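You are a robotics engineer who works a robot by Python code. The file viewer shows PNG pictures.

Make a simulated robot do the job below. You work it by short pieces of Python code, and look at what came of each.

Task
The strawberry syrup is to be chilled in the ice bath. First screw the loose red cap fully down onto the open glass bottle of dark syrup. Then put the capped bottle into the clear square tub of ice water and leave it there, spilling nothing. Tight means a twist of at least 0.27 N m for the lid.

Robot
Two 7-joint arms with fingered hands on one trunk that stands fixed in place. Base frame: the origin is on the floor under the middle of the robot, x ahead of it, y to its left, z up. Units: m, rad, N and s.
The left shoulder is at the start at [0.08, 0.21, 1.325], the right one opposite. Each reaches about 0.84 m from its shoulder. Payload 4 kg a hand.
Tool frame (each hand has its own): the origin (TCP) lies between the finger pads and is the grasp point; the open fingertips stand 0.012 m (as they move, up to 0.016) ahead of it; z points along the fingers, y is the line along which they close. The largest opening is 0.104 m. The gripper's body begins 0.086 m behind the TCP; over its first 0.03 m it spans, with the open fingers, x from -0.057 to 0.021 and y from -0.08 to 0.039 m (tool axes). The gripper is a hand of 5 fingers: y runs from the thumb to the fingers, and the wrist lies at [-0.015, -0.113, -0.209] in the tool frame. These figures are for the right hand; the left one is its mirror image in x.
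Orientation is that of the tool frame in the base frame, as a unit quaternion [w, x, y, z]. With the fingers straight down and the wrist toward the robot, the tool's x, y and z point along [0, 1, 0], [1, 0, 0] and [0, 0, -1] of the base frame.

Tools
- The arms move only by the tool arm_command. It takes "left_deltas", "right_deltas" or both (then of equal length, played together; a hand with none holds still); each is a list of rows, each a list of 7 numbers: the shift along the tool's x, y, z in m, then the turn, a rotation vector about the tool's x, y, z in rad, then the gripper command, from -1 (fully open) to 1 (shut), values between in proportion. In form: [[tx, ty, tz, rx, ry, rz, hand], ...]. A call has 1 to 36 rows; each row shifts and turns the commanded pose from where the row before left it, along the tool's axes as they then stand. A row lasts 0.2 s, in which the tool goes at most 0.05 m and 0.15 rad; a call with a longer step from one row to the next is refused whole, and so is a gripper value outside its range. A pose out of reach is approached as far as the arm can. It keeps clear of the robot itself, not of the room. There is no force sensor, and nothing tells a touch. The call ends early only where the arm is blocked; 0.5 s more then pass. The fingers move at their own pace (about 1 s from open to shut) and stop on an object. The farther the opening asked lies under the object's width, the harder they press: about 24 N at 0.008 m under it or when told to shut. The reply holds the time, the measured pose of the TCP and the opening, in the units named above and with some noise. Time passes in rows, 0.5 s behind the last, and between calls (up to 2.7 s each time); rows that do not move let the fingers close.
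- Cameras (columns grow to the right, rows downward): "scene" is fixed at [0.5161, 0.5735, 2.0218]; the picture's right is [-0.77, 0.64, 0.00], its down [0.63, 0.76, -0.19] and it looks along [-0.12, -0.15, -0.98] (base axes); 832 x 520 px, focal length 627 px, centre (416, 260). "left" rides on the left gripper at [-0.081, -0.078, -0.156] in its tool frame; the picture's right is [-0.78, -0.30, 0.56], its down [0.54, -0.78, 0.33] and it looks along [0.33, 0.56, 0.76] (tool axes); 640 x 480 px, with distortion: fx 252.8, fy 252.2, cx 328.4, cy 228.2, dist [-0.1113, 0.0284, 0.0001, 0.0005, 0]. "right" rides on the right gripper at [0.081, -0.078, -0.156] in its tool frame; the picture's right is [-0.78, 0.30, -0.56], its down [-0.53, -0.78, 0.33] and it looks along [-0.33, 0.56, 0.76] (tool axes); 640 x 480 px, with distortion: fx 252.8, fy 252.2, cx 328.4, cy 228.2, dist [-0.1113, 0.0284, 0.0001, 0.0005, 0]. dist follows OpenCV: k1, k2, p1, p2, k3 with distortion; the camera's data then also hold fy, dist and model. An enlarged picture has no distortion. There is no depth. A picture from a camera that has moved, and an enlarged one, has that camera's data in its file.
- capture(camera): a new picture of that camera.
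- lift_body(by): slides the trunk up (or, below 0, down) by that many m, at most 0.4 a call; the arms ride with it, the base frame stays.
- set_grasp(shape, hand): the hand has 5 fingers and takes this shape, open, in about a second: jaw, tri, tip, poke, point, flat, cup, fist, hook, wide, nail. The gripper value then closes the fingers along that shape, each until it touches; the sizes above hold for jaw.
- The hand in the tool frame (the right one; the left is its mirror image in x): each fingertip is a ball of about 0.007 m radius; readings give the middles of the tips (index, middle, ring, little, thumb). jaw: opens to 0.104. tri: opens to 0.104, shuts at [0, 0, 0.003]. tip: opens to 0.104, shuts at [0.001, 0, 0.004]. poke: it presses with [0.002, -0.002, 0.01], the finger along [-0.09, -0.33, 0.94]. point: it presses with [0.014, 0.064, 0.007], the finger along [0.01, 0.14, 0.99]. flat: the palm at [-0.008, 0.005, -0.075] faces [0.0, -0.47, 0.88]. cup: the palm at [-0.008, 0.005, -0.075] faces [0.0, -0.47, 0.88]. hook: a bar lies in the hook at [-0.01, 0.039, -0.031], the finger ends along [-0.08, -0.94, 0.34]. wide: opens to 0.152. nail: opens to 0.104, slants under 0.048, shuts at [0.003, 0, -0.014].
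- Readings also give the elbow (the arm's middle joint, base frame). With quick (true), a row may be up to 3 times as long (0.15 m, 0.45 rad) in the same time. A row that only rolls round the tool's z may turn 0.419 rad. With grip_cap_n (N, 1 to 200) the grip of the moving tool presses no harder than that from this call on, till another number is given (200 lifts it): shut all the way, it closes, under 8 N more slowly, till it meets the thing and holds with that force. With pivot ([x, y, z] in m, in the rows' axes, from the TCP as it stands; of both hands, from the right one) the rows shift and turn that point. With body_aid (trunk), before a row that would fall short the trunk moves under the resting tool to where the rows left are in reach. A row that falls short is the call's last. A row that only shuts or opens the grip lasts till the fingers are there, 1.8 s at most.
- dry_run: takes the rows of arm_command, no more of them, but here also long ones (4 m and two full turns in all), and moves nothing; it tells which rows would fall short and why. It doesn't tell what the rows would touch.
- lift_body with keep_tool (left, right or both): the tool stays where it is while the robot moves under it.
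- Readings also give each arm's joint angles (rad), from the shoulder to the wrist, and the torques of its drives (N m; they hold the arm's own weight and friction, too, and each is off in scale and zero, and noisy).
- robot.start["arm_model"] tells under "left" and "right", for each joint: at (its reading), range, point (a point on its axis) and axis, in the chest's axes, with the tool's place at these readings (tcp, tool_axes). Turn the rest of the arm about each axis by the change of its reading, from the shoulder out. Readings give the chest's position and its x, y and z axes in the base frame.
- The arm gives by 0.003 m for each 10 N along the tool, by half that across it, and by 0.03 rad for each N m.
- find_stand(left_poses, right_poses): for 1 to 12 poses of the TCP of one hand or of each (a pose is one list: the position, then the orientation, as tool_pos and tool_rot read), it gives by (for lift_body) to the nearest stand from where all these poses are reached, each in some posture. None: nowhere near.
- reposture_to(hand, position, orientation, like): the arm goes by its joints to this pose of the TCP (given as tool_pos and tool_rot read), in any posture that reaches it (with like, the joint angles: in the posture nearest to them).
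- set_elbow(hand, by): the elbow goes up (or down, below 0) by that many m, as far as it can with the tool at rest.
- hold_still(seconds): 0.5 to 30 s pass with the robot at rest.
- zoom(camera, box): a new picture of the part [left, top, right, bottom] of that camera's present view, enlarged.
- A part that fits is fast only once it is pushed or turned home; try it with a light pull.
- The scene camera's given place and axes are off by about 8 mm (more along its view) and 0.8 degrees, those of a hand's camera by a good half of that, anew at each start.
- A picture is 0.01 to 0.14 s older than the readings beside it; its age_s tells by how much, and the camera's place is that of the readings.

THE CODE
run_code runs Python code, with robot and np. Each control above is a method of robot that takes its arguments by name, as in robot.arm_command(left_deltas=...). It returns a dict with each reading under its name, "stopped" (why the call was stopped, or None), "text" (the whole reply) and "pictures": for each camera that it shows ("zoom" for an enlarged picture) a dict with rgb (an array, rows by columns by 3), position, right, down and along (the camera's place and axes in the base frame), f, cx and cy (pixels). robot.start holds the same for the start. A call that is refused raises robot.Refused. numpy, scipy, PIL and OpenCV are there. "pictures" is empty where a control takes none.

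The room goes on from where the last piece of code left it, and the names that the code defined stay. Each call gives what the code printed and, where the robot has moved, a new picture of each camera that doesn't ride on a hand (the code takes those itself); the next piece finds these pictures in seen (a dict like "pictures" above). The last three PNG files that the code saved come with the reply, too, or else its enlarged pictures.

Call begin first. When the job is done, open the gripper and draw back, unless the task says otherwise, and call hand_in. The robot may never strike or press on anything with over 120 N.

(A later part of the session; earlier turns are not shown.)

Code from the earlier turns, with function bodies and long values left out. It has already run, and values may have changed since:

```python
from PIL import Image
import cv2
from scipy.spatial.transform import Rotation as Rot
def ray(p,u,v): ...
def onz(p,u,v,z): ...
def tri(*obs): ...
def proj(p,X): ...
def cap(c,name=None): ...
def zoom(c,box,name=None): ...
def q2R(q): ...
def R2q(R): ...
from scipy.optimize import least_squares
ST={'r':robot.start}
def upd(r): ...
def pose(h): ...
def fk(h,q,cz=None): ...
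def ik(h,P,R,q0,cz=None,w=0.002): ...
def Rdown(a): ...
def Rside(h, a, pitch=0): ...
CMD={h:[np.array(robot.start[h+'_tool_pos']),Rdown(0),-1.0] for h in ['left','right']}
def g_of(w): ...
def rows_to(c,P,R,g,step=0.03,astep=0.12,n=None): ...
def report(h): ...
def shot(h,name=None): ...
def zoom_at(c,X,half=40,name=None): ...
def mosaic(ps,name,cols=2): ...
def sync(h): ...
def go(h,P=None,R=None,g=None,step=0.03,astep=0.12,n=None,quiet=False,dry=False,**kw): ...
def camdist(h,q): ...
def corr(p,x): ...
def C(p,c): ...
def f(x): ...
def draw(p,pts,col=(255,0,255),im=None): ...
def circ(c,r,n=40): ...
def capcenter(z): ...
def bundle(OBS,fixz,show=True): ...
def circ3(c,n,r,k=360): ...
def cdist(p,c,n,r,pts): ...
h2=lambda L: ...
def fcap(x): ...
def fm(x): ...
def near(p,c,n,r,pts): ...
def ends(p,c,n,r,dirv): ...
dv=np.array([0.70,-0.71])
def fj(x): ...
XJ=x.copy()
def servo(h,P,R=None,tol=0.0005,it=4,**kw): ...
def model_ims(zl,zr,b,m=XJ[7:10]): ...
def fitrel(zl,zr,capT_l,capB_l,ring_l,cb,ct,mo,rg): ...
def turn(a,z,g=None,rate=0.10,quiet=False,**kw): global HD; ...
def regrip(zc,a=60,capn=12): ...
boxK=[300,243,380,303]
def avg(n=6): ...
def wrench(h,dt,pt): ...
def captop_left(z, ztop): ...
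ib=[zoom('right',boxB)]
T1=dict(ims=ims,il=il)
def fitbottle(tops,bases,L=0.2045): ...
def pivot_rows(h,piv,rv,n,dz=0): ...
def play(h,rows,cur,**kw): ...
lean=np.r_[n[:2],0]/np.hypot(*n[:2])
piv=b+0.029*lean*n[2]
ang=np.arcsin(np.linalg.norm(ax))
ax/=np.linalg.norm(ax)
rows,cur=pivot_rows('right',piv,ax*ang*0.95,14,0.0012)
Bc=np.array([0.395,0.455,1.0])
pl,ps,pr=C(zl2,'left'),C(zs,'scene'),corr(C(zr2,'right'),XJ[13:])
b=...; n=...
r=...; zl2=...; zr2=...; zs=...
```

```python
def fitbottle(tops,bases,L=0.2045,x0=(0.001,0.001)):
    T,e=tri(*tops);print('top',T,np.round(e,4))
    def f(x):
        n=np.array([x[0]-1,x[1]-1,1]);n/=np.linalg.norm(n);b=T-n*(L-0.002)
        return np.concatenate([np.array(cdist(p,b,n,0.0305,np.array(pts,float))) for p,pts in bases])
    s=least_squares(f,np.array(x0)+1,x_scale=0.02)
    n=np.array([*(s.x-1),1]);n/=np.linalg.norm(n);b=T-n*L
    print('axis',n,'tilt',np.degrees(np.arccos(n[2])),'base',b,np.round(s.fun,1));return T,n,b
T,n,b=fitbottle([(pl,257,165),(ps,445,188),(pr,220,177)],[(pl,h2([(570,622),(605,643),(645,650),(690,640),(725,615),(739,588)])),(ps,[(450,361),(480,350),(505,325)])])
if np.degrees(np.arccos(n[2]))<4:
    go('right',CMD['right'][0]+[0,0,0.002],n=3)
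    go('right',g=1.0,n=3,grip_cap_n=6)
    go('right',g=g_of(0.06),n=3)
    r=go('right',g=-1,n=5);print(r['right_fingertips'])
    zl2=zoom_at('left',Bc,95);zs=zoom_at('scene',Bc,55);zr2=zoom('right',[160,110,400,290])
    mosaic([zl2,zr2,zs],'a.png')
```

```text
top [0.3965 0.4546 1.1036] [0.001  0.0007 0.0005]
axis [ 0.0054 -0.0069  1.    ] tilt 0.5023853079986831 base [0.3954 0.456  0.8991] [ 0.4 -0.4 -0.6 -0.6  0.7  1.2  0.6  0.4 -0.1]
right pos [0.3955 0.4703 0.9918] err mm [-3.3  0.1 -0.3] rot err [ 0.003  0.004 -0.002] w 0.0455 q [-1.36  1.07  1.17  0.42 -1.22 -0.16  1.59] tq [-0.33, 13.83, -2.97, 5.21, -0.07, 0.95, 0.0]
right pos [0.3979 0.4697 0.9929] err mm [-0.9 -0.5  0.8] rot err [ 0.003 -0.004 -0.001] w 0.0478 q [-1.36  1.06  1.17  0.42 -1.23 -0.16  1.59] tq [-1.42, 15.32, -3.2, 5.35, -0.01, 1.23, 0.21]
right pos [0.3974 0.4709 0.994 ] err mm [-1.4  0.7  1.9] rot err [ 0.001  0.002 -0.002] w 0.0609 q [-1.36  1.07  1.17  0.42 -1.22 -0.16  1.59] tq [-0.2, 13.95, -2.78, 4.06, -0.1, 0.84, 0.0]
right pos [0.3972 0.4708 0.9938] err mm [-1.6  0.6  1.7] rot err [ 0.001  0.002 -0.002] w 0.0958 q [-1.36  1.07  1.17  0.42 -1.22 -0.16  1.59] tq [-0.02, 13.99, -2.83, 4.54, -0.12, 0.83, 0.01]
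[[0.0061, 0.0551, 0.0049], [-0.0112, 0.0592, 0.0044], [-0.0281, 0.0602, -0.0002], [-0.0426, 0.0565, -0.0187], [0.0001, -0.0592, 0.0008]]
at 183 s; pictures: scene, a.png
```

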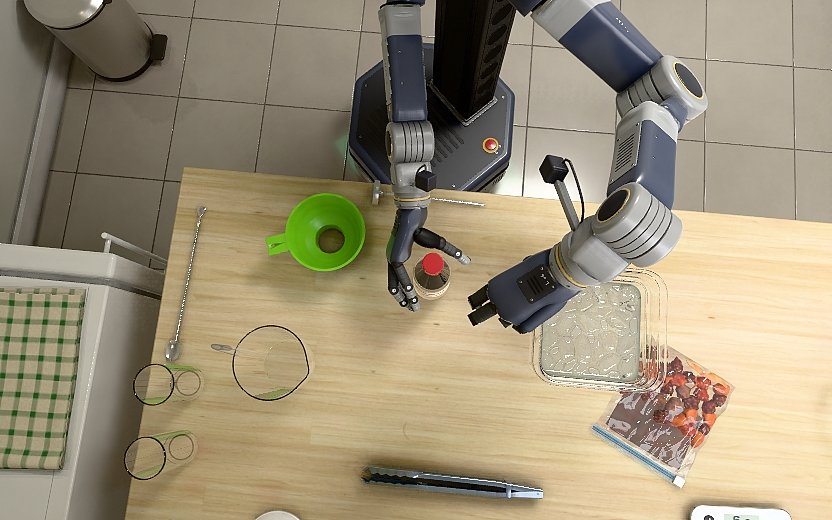

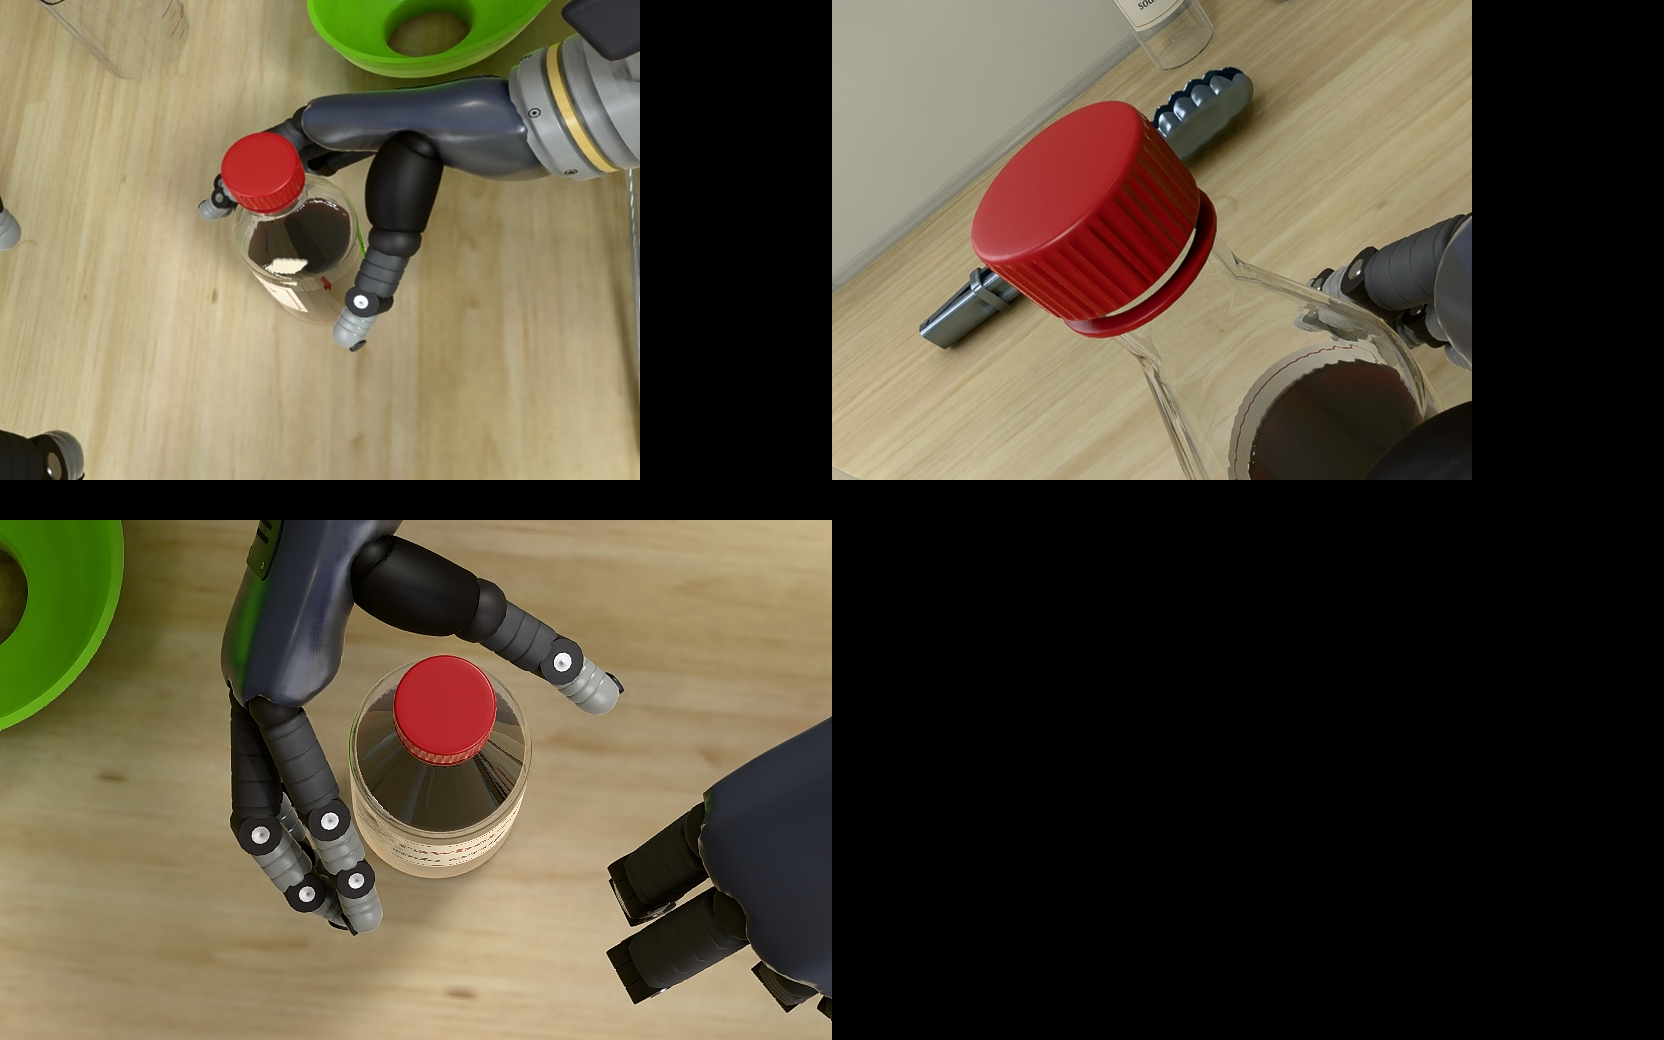

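```python
def redmask(z):
    im=z['rgb'].astype(float);r,g,b=im[...,0],im[...,1],im[...,2]
    return ((r>28)&(r>1.7*g)&(r>1.7*b)).astype(np.uint8)
def fit_side(z,c0):
    # cap bottom centre from the ring + cap silhouettes in the right camera (lateral and vertical shift only)
    p=corr(C(z,'right'),XJ[13:]);return p
ref=T1['ims'][0];pref=corr(C(ref,'right'),XJ[13:])
# locate the cap in the first frame by its right-hand silhouette
def model(c): return np.r_[circ3(c,[0,0,1],0.0162,60),circ3(c+[0,0,0.0156],[0,0,1],0.016,60),circ3(c-[0,0,0.003],[0,0,1],0.0164,60)]
def fcorner(x):
    c=np.array([0.388,0.4395,1.089])+x[0]*np.array([0.91,-0.41,0])+x[1]*np.array([0,0,1.])
    return np.r_[ends(pref,c,[0,0,1],0.0162,dv)[0]-[467,204],ends(pref,c+[0,0,0.0156],[0,0,1],0.0159,dv)[0]-[372,112]]
s=least_squares(lambda x:fcorner(x-1),[1,1],x_scale=0.001,diff_step=1e-4);x=s.x-1;print(x,s.fun)
cc=np.array([0.388,0.4395,1.089])+x[0]*np.array([0.91,-0.41,0])+x[1]*np.array([0,0,1.])
def shift(z,zref,win=(425,105,515,260)):
    a=redmask(zref)[win[1]:win[3],win[0]:win[2]].astype(np.float32);bm=redmask(z).astype(np.float32)
    res=cv2.matchTemplate(cv2.GaussianBlur(bm,(5,5),1),cv2.GaussianBlur(a,(5,5),1),cv2.TM_SQDIFF);_,_,l,_=cv2.minMaxLoc(res);return np.array([l[0]-win[0],l[1]-win[1]],float)
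az0=np.degrees(np.arctan2(*(pref['position']-cc)[[1,0]]));print(az0)
angs=np.arange(-70,70.01,0.2)
def unwrap(z,p,c,sh,az0):
    A=np.radians(az0+angs);H=np.linspace(0.002,0.013,40)
    X=np.stack([c[0]+0.016*np.cos(A)[None]+0*H[:,None],c[1]+0.016*np.sin(A)[None]+0*H[:,None],c[2]+H[:,None]+0*A[None]],-1)
    uv=(proj(p,X.reshape(-1,3))+sh).reshape(len(H),len(A),2).astype(np.float32)
    return cv2.remap(z['rgb'],uv[...,0],uv[...,1],cv2.INTER_LINEAR)
st=[]
for z in T1['ims'][:5]:
    sh=shift(z,ref);print(sh);u=unwrap(z,pref,cc,sh,az0)[...,0].astype(float)
    u=u/cv2.GaussianBlur(u,(0,0),25);st.append(np.clip((u-1)*600+128,0,255).astype(np.uint8));st.append(np.zeros((4,len(angs)),np.uint8))
Image.fromarray(np.vstack(st)).resize((1402,440)).save('a.png')
mosaic(ib,'b.png',3)
```

```text
[0.0025 0.0001] [ 2.0094 -3.8644 -1.9924  3.6821]
-118.46376686785153
[0. 0.]
[ 2. -1.]
[ 4. -2.]
[10. -4.]
[22. -6.]
at 183 s; pictures: a.png, b.png
```

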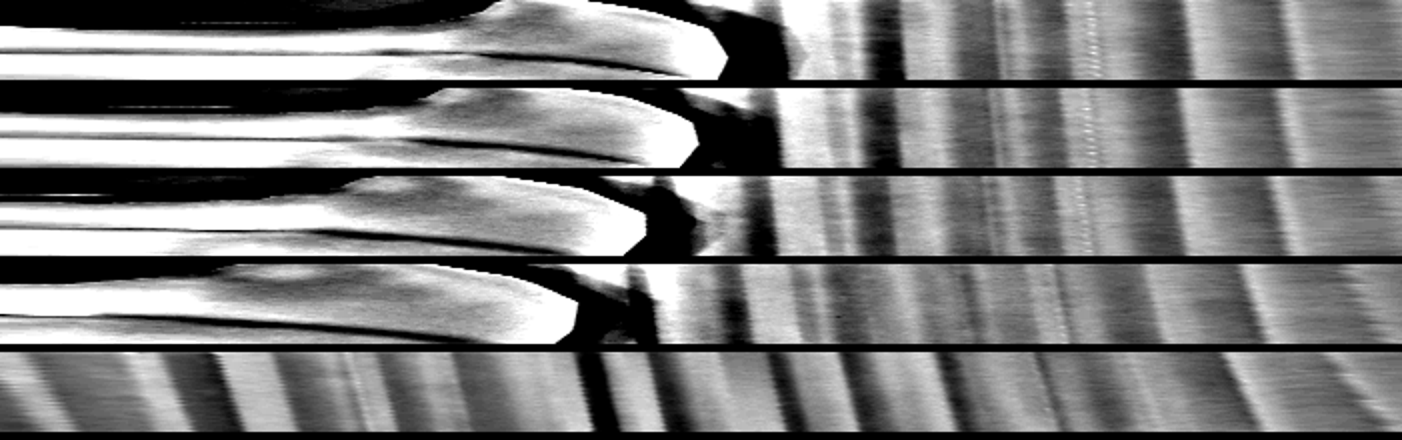

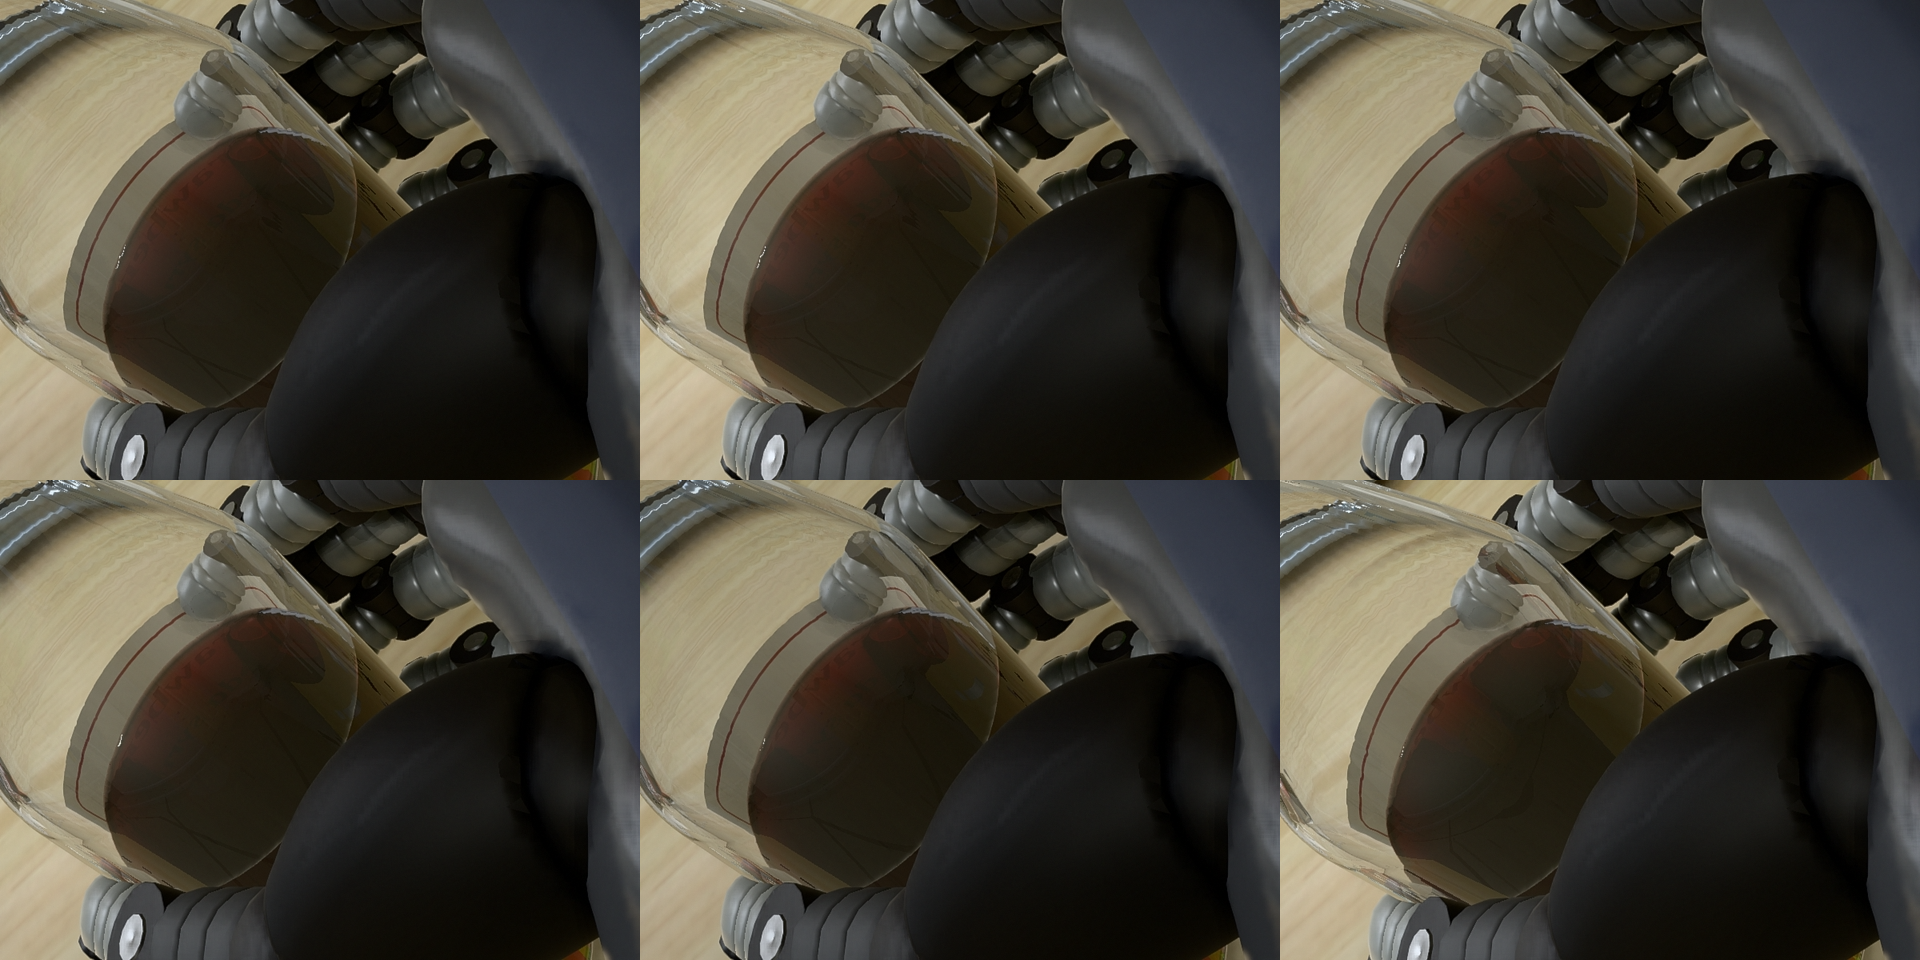

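```python
B0=np.array([0.3960,0.4550,0.9])
r=upd(robot.lift_body(by=-0.05,keep_tool='both'));print(r['chest position'],r['left_elbow'],r['right_elbow']);report('left');report('right')
RG2=Rside('right',92,10)
Pn=np.array([B0[0],B0[1],1.004])+RG2@np.array([0,-0.001,0.016]);print(Pn)
go('right',Pn,RG2,dry=True,step=0.005,astep=0.04)
```

```text
[0.0014, 0.0034, 1.2793] [0.0355, 0.5025, 1.2177] [0.0956, 0.0511, 1.1318]
left pos [0.3581 0.5592 1.1998] err mm [-1.9 -0.8 -0.2] rot err [ 0.001 -0.004  0.006] w 0.0648 q [ 1.67  1.41 -0.82  1.39  1.57 -1.7  -0.5 ] tq [0.99, 9.46, 5.55, 0.92, 0.29, 0.98, 0.0]
right pos [0.3965 0.4702 0.994 ] err mm [-2.3  0.   1.9] rot err [ 0.001  0.002 -0.002] w 0.0958 q [-1.44  1.09  1.13  0.61 -0.86 -0.3   1.26] tq [0.53, 13.32, -3.56, 4.37, -0.16, 0.96, 0.03]
[0.3945 0.4707 1.0012]
every row is in reach
right fingertips at the last pose, as now bent (base frame): [[0.447, 0.478, 1.007], [0.451, 0.475, 0.991], [0.453, 0.468, 0.975], [0.45, 0.447, 0.963], [0.333, 0.47, 1.002]]
at 186 s; pictures: scene
```

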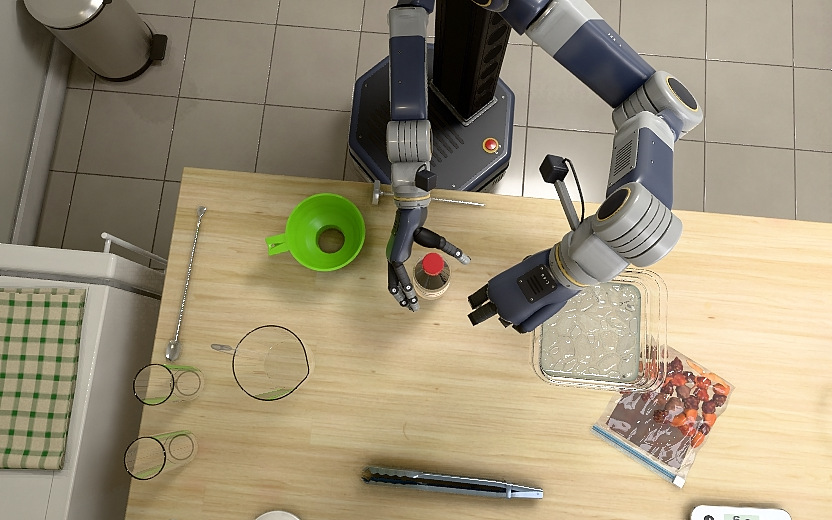

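```python
r=go('right',Pn+[0.002,0,0],RG2,step=0.005,astep=0.04);print(r['right_elbow'])
za=zoom_at('scene',Bc,55)
go('right',g=g_of(0.080),n=3,quiet=True)
r=go('right',g=1.0,n=6,grip_cap_n=5);print(r['right_fingertips'])
zb=zoom_at('scene',Bc,55)
r=go('right',g=1.0,n=5,grip_cap_n=200);print(r['right_fingertips'])
zc=zoom_at('scene',Bc,55);zl2=zoom_at('left',Bc,95)
mosaic([za,zb,zc,zl2],'a.png');cap('right','b.png')
```

```text
right pos [0.3938 0.4725 1.0025] err mm [-2.7  1.8  1.3] rot err [ 0.     0.005 -0.003] w 0.0958 q [-1.37  0.92  0.8   0.53 -0.37  0.11  1.22] tq [-0.16, 13.41, -2.27, 7.03, -0.18, 0.89, -0.06]
[0.1098, 0.0188, 1.0827]
right pos [0.3941 0.4726 1.0027] err mm [-2.4  1.9  1.5] rot err [ 0.001  0.006 -0.   ] w 0.0473 q [-1.36  0.92  0.8   0.53 -0.37  0.11  1.22] tq [-0.96, 13.09, -2.77, 6.26, -0.1, 0.87, 0.0]
[[0.0059, 0.0298, 0.0033], [-0.0103, 0.0314, 0.0036], [-0.0274, 0.0349, 0.0], [-0.0419, 0.0406, -0.0118], [-0.0002, -0.0314, 0.0034]]
right pos [0.3936 0.473  1.0026] err mm [-2.9  2.3  1.4] rot err [ 0.003  0.004 -0.   ] w 0.0427 q [-1.36  0.92  0.8   0.53 -0.37  0.11  1.22] tq [-0.14, 12.93, -1.78, 6.83, -0.05, 0.91, 0.01]
[[0.0063, 0.0268, 0.0032], [-0.0106, 0.0281, 0.0032], [-0.0271, 0.034, -0.0006], [-0.0427, 0.0397, -0.012], [0.0001, -0.0279, 0.002]]
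at 197 s; pictures: scene, a.png, b.png
```

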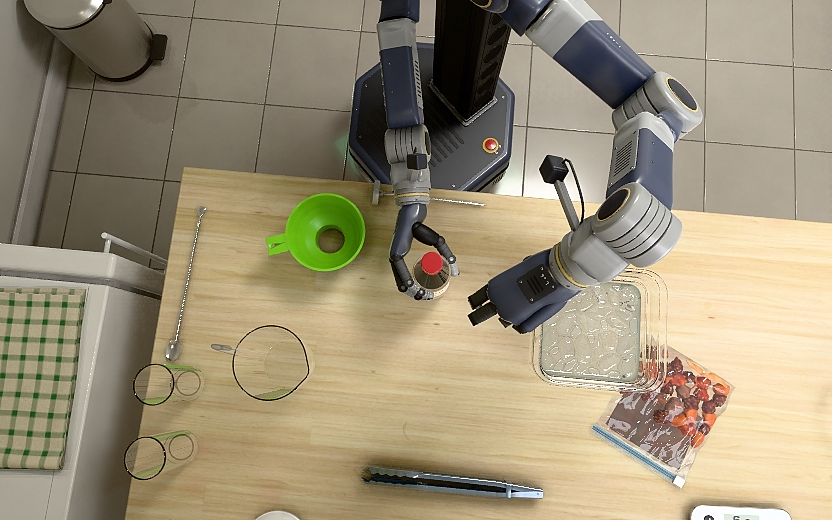

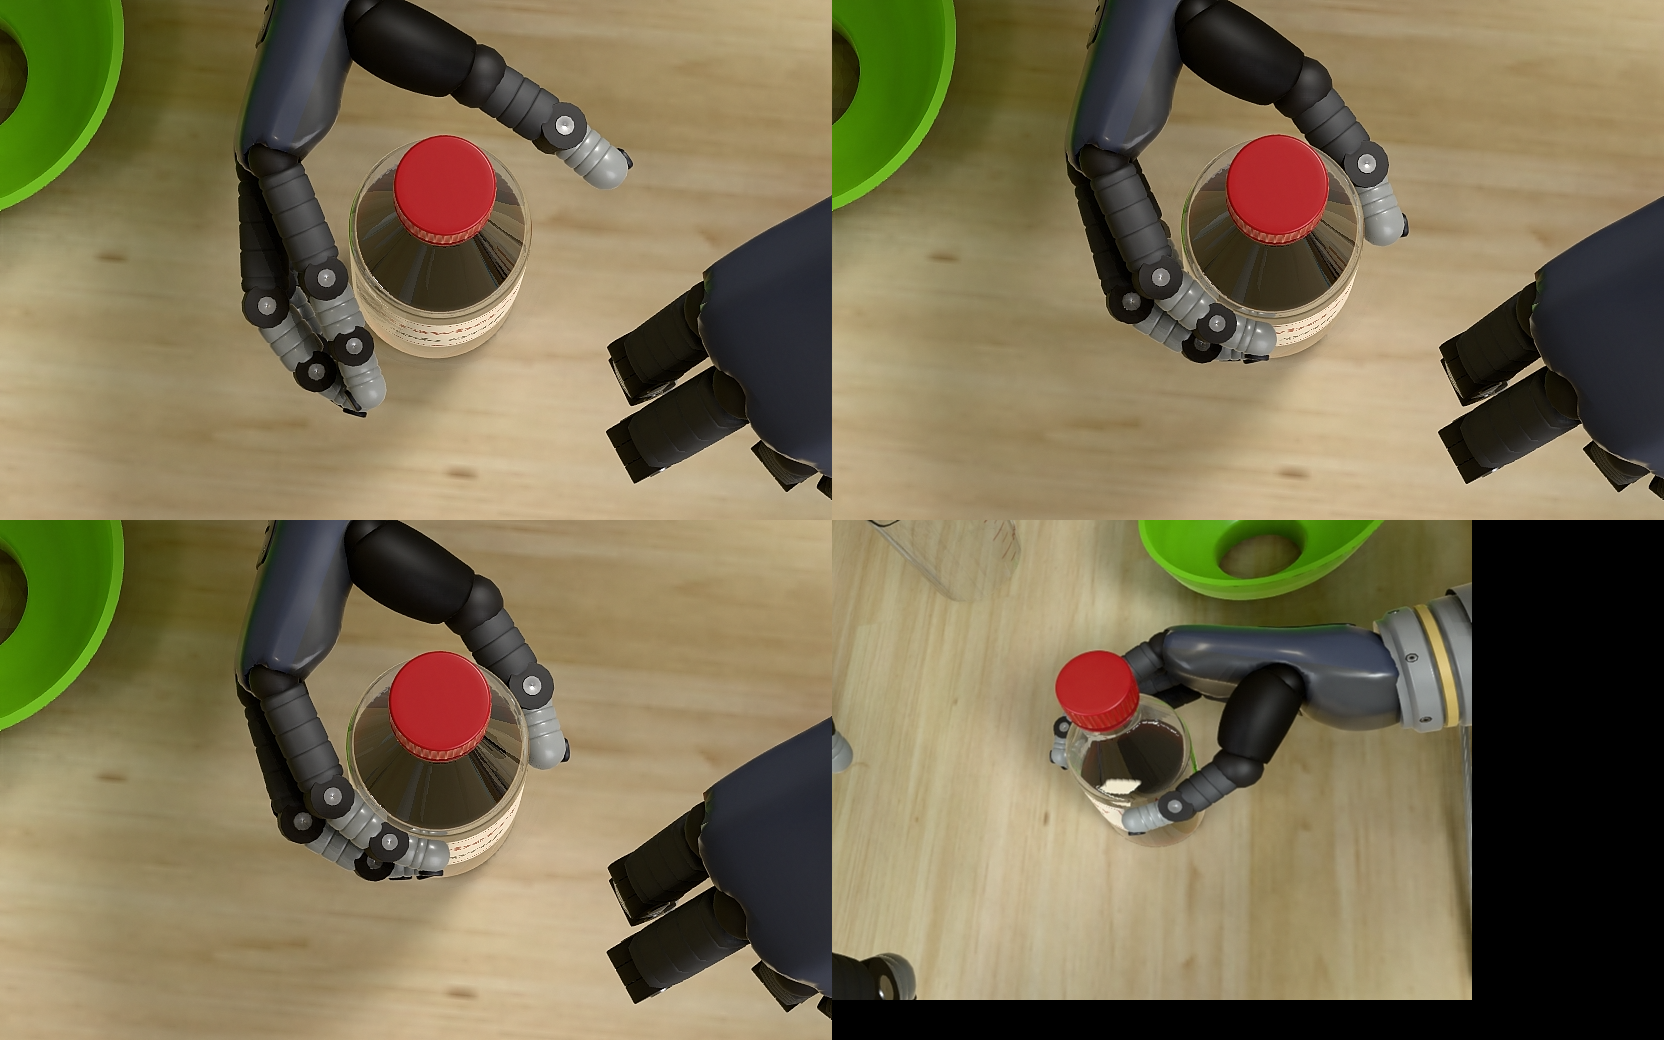

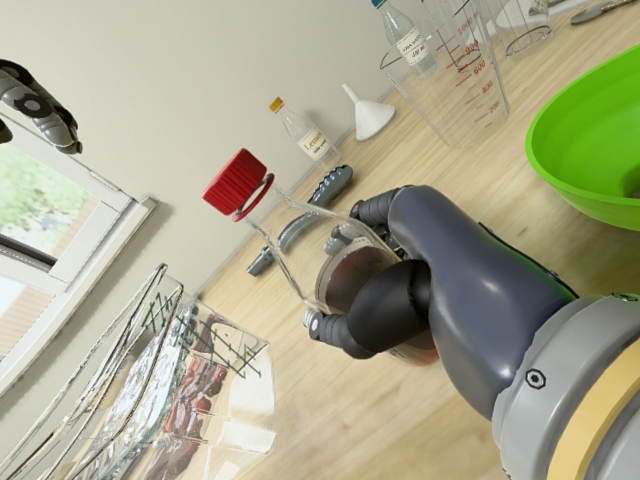

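```python
go('right',CMD['right'][0]-[0,0,0.002],n=3)
pr=zoom('right',[170,120,314,228])
T=tri((C(zc,'scene'),440,181),(C(zl2,'left'),262,163))[0];print(T)
offt=np.array([0,0.001,0]);AX=np.array([T[0],T[1],0]);HD=50.
P=AX-Rdown(HD)@offt
go('left',[P[0],P[1],1.17],Rdown(HD),g=g_of(0.06),step=0.025,quiet=True)
go('left',[P[0],P[1],1.125],step=0.015,quiet=True)
z0=zoom_at('left',[T[0],T[1],1.104],40)
print(onz(C(z0,'left'),*capcenter(z0)[0],1.104))
r=go('left',[P[0],P[1],1.1035],step=0.008);print(camdist('left',np.array(r['left_joint angles'])))
boxR2=[170,128,314,236]
zl=zoom('left',boxK);zr=zoom('right',boxR2)
mosaic([z0,pr,zl,zr],'a.png')
```

```text
right pos [0.3954 0.4725 1.0021] err mm [-1.1  1.8  2.9] rot err [ 0.005  0.002 -0.002] w 0.0426 q [-1.36  0.92  0.8   0.52 -0.37  0.12  1.22] tq [0.66, 10.98, -0.46, 5.89, -0.21, 0.33, -0.06]
[0.3963 0.4519 1.1043]
[0.3952 0.4519 1.104 ]
left pos [0.3929 0.4496 1.1036] err mm [-2.8 -1.5  0.1] rot err [0.    0.    0.002] w 0.0591 q [ 1.57  1.34 -1.26  2.04  0.87 -1.71  1.13] tq [0.61, 6.99, 5.51, -0.57, -0.81, 0.53, -0.07]
0.11533656958200746
at 202 s; pictures: scene, a.png
```

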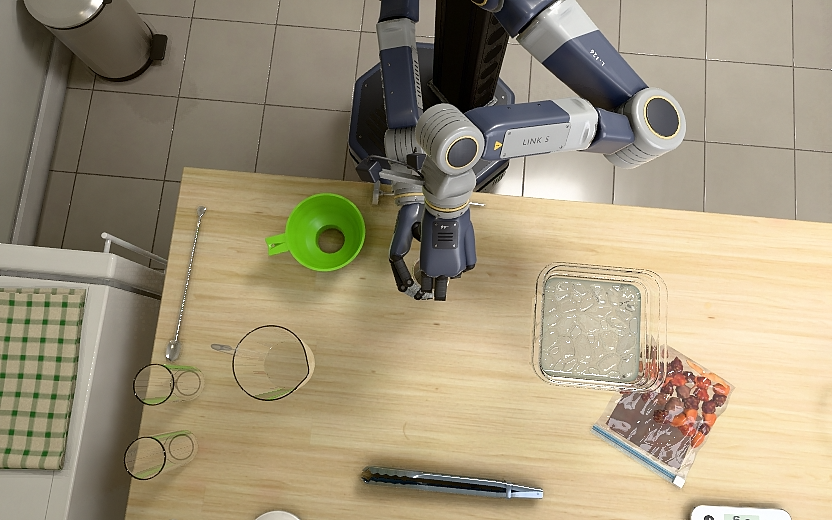

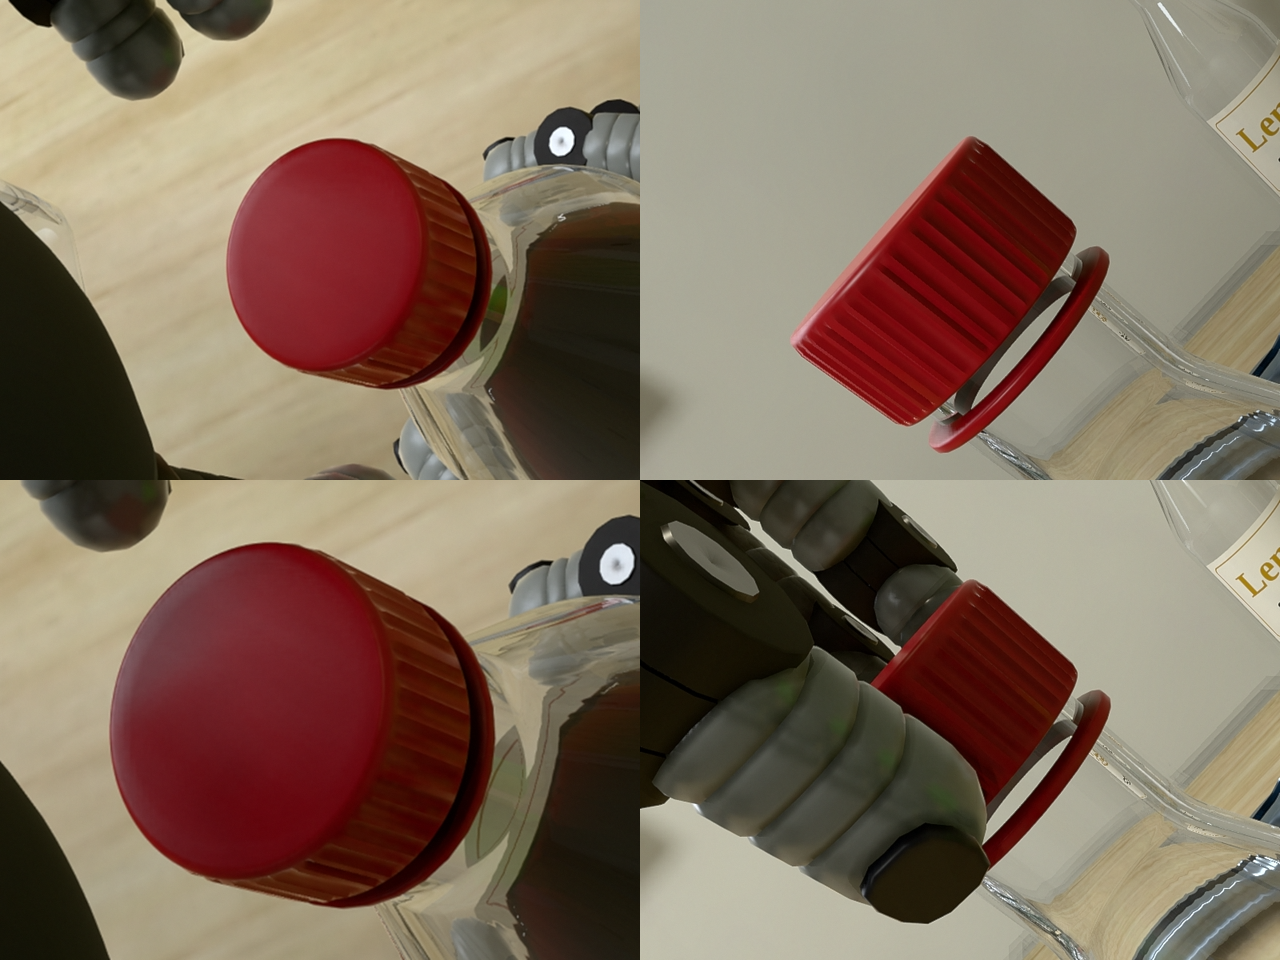

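```python
p=C(zl,'left');d=onz(p,249,231,1.104)-onz(p,231,259,1.104);print(d)
go('left',CMD['left'][0]+d*0.9,n=3)
def cappx(z):
    m=redmask(z);m=cv2.morphologyEx(m,cv2.MORPH_OPEN,np.ones((5,5),np.uint8));ys,xs=np.nonzero(m);return int(xs.min()),int(ys.min())
print(cappx(zoom('left',boxK)))
offt=np.array([0,0.000,0]);AX=CMD['left'][0]+Rdown(HD)@offt;AX[2]=0
F0=avg(5);print('open',F0)
go('left',g=g_of(0.040),n=1,quiet=True)
go('left',g=1.0,n=3,grip_cap_n=5,quiet=True)
r=go('left',g=1.0,n=5,grip_cap_n=200);print(r['left_fingertips'])
B=avg(5);print('closed',B)
il=[zoom('left',boxK)];ims=[zoom('right',boxR2)];print(cappx(il[0]));c00=cappx(il[0])
for a in [46,42,38,35]:
    r=turn(a,1.1032,rate=0.035);A=avg(4);r=ST['r']
    il.append(zoom('left',boxK));ims.append(zoom('right',boxR2));px=cappx(il[-1])
    print('   dL',A[0]-B[0],'dR',A[1]-B[1],'\n   tips',r['left_fingertips'][:2],r['left_fingertips'][4],px,'rotz',Rot.from_matrix(pose('left')[1]@CMD['left'][1].T).as_rotvec()[2].round(4))
    if px[0]-c00[0]>24: break
mosaic(ims,'a.png',3);mosaic(il,'b.png',3)
```

```text
[ 0.0032 -0.0006  0.    ]
left pos [0.3974 0.4501 1.1031] err mm [-1.1 -0.4 -0.4] rot err [0.001 0.002 0.002] w 0.0591 q [ 1.56  1.35 -1.26  2.03  0.87 -1.71  1.13] tq [0.68, 7.94, 5.63, -0.07, -0.73, 0.41, -0.07]
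(97, 103)
open (array([ 0.844,  7.464,  5.898, -0.212, -0.722,  0.438, -0.036]), array([ 0.286, 11.106, -1.486,  5.42 , -0.198,  0.408, -0.08 ]))
left pos [0.3971 0.4502 1.103 ] err mm [-1.4 -0.3 -0.5] rot err [ 0.002 -0.001  0.004] w 0.0224 q [ 1.56  1.35 -1.26  2.03  0.87 -1.71  1.13] tq [0.36, 7.79, 5.95, -0.18, -0.81, 0.42, -0.07]
[[-0.0093, 0.0166, 0.0041], [0.0092, 0.018, 0.0025], [0.0244, -0.0048, -0.0652], [0.0368, -0.0066, -0.0699], [-0.0013, -0.0205, 0.0032]]
closed (array([ 0.648,  7.67 ,  5.992, -0.24 , -0.706,  0.486, -0.09 ]), array([ 0.428, 11.012, -1.474,  5.126, -0.116,  0.406, -0.024]))
(105, 65)
HD 46 camdist 0.115 elbow [0.0564, 0.5001, 1.2043] left pos [0.397  0.4499 1.1031] err mm [-1.5 -0.6 -0.1] rot err [0.001 0.002 0.01 ] w 0.021 q [ 1.59  1.35 -1.26  2.03  0.9  -1.66  1.07] tq [-0.33, 7.43, 6.12, 0.02, -0.37, 0.61, -0.2]
   dL [-0.3205 -0.4775 -0.092   0.3225  0.1985  0.149  -0.0425] dR [-0.4555  0.0105  0.0615 -0.056  -0.0515 -0.116  -0.021 ] 
   tips [[-0.0098, 0.0165, 0.0035], [0.0074, 0.0183, 0.0032]] [-0.0014, -0.0215, 0.003] (115, 96) rotz 0.0054
HD 42 camdist 0.115 elbow [0.0467, 0.5019, 1.1992] left pos [0.3969 0.4503 1.1032] err mm [-1.6 -0.2  0. ] rot err [ 0.002 -0.001  0.004] w 0.0211 q [ 1.61  1.34 -1.26  2.03  0.92 -1.61  0.98] tq [1.17, 7.42, 6.21, -0.61, -0.84, 0.62, -0.19]
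   dL [ 0.757   0.105   0.3355 -0.445  -0.3515 -0.006  -0.12  ] dR [ 0.332   0.1055  0.4115  0.2065 -0.044  -0.0135 -0.036 ] 
   tips [[-0.0072, 0.017, 0.0039], [0.0074, 0.0183, 0.0032]] [-0.0016, -0.0224, 0.0035] (112, 103) rotz 0.0062
HD 38 camdist 0.115 elbow [0.0415, 0.4999, 1.1974] left pos [0.3964 0.4494 1.1035] err mm [-2.1 -1.1  0.3] rot err [0.004 0.003 0.005] w 0.021 q [ 1.64  1.33 -1.25  2.03  0.95 -1.58  0.89] tq [1.65, 6.68, 5.87, -0.84, -0.71, 0.51, -0.28]
   dL [ 0.672  -0.435  -0.4945 -0.425  -0.074  -0.0685 -0.1925] dR [-0.048   0.0555 -0.0535  0.279  -0.0665  0.0365 -0.051 ] 
   tips [[-0.0092, 0.0184, 0.0044], [0.0074, 0.0183, 0.0032]] [-0.0012, -0.0211, 0.003] (111, 92) rotz 0.0053
HD 35 camdist 0.115 elbow [0.0355, 0.4984, 1.1956] left pos [0.3959 0.4498 1.1024] err mm [-2.6 -0.7 -0.8] rot err [-0.002  0.001  0.004] w 0.0209 q [ 1.65  1.32 -1.24  2.02  0.97 -1.55  0.83] tq [1.43, 7.4, 6.16, 0.01, -0.78, 0.57, -0.3]
   dL [ 0.527  -0.0825  0.1605 -0.0975 -0.064   0.049  -0.2   ] dR [ 0.757  -0.0745 -0.041   0.384  -0.069  -0.0135 -0.0285] 
   tips [[-0.0092, 0.0184, 0.0044], [0.0084, 0.0174, 0.0032]] [-0.0001, -0.0211, 0.0028] (115, 94) rotz 0.004
at 223 s; pictures: scene, a.png, b.png
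```

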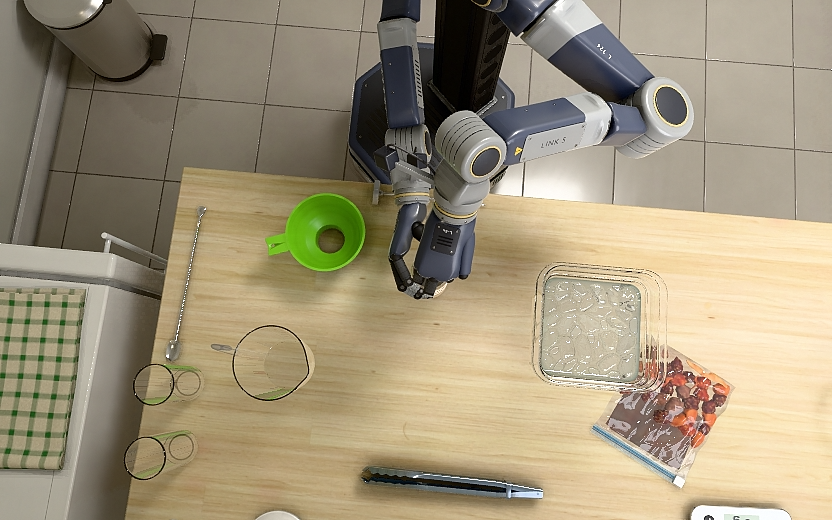

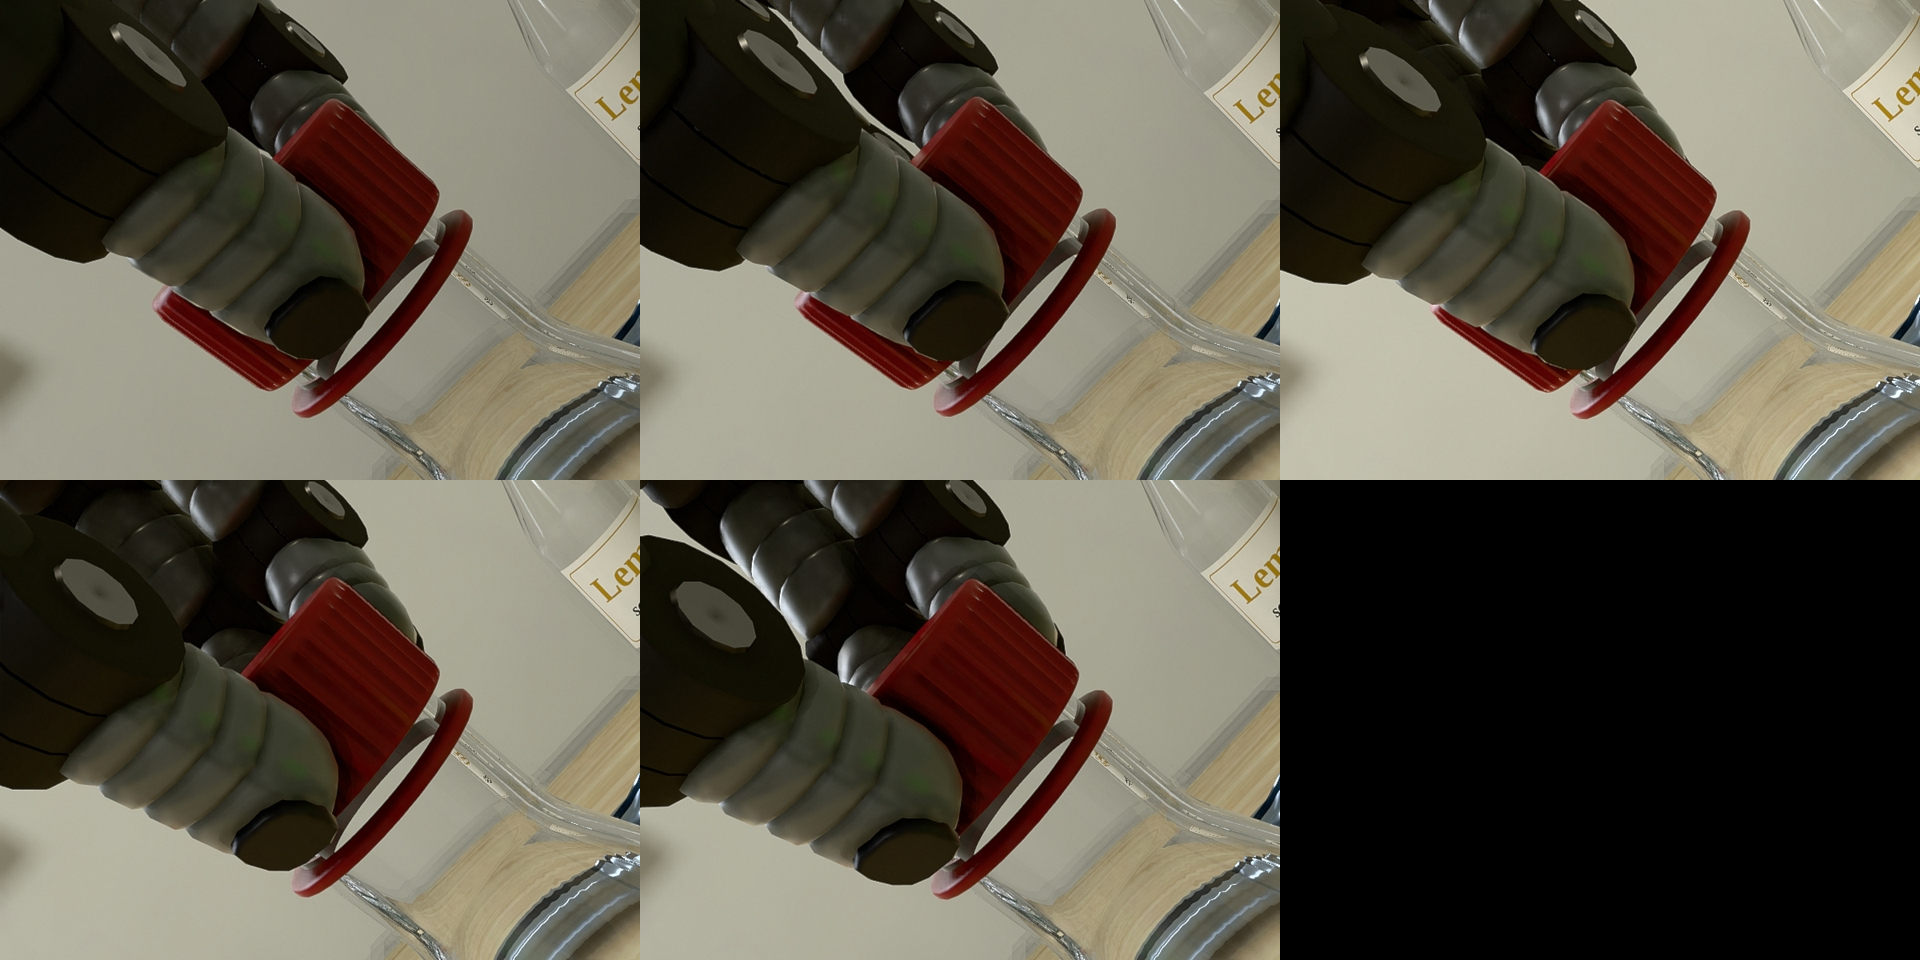

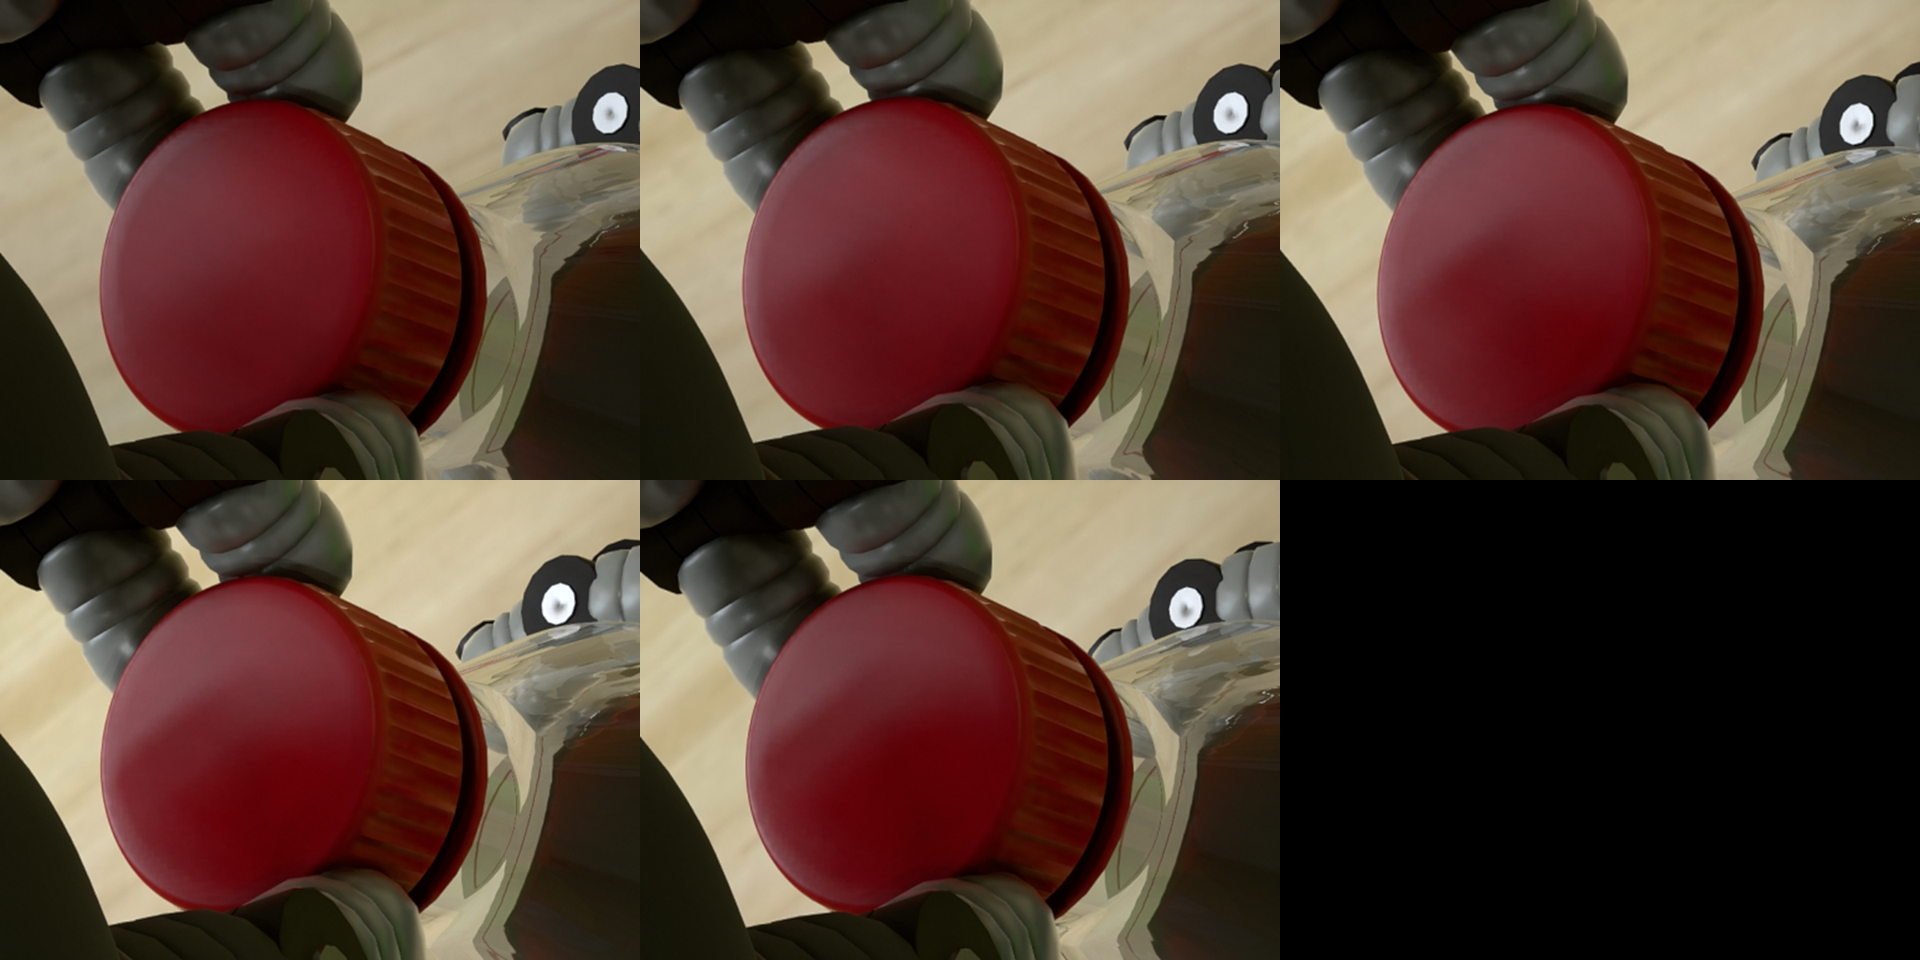

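```python
pr2=corr(C(ims[0],'right'),XJ[13:])
az2=np.degrees(np.arctan2(*(pr2['position']-np.array([0.396,0.452,0]))[[1,0]]));lat=np.array([-np.sin(np.radians(az2)),np.cos(np.radians(az2)),0]);dep=np.cross([0,0,1],lat)
def locate(p,cb,ct):
    def f(x):
        c=np.array([0.396,0.452,1.089])+(x[0]-1)*lat+(x[1]-1)*np.array([0,0,1.])+(x[2]-1)*dep
        return np.r_[np.ravel(np.array(ends(p,c,[0,0,1],0.0162,dv))-cb),np.ravel(np.array(ends(p,c+[0,0,0.0150],[0,0,1],0.0159,dv))-ct)]
    s=least_squares(f,[1,1,1],x_scale=0.001,diff_step=2e-4);x=s.x;print(s.fun.round(1))
    return np.array([0.396,0.452,1.089])+(x[0]-1)*lat+(x[1]-1)*np.array([0,0,1.])+(x[2]-1)*dep
cc2=locate(pr2,[(439,195),(268,391)],[(336,100),(152,305)]);print(cc2)
def shift(z,zref,win=(395,95,485,250)):
    a=redmask(zref)[win[1]:win[3],win[0]:win[2]].astype(np.float32);bm=redmask(z).astype(np.float32)
    res=cv2.matchTemplate(cv2.GaussianBlur(bm,(5,5),1),cv2.GaussianBlur(a,(5,5),1),cv2.TM_SQDIFF);_,_,l,_=cv2.minMaxLoc(res);return np.array([l[0]-win[0],l[1]-win[1]],float)
REF2=ims[0]
def strips(zs,name):
    st=[]
    for z in zs:
        sh=shift(z,REF2);print(sh,end=' ');u=unwrap(z,pr2,cc2,sh,az2)[...,0].astype(float)
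        u=u/cv2.GaussianBlur(u,(0,0),25);st.append(np.clip((u-1)*600+128,0,255).astype(np.uint8));st.append(np.zeros((4,len(angs)),np.uint8))
    im=np.vstack(st);Image.fromarray(im).resize((1402,2*im.shape[0])).save(name)
strips([zr]+ims,'a.png');T2=dict(ims=ims,il=il,B=B,F0=F0,zr=zr)
```

```text
[-0.5 -5.6 -2.4  0.1  0.1  1.2  2.7  3.9]
[0.3981 0.451  1.0893]
[-2.  0.] [0. 0.] [ 3. -1.] [-3.  1.] [ 0. -1.] [0. 0.]
at 223 s; pictures: a.png
```

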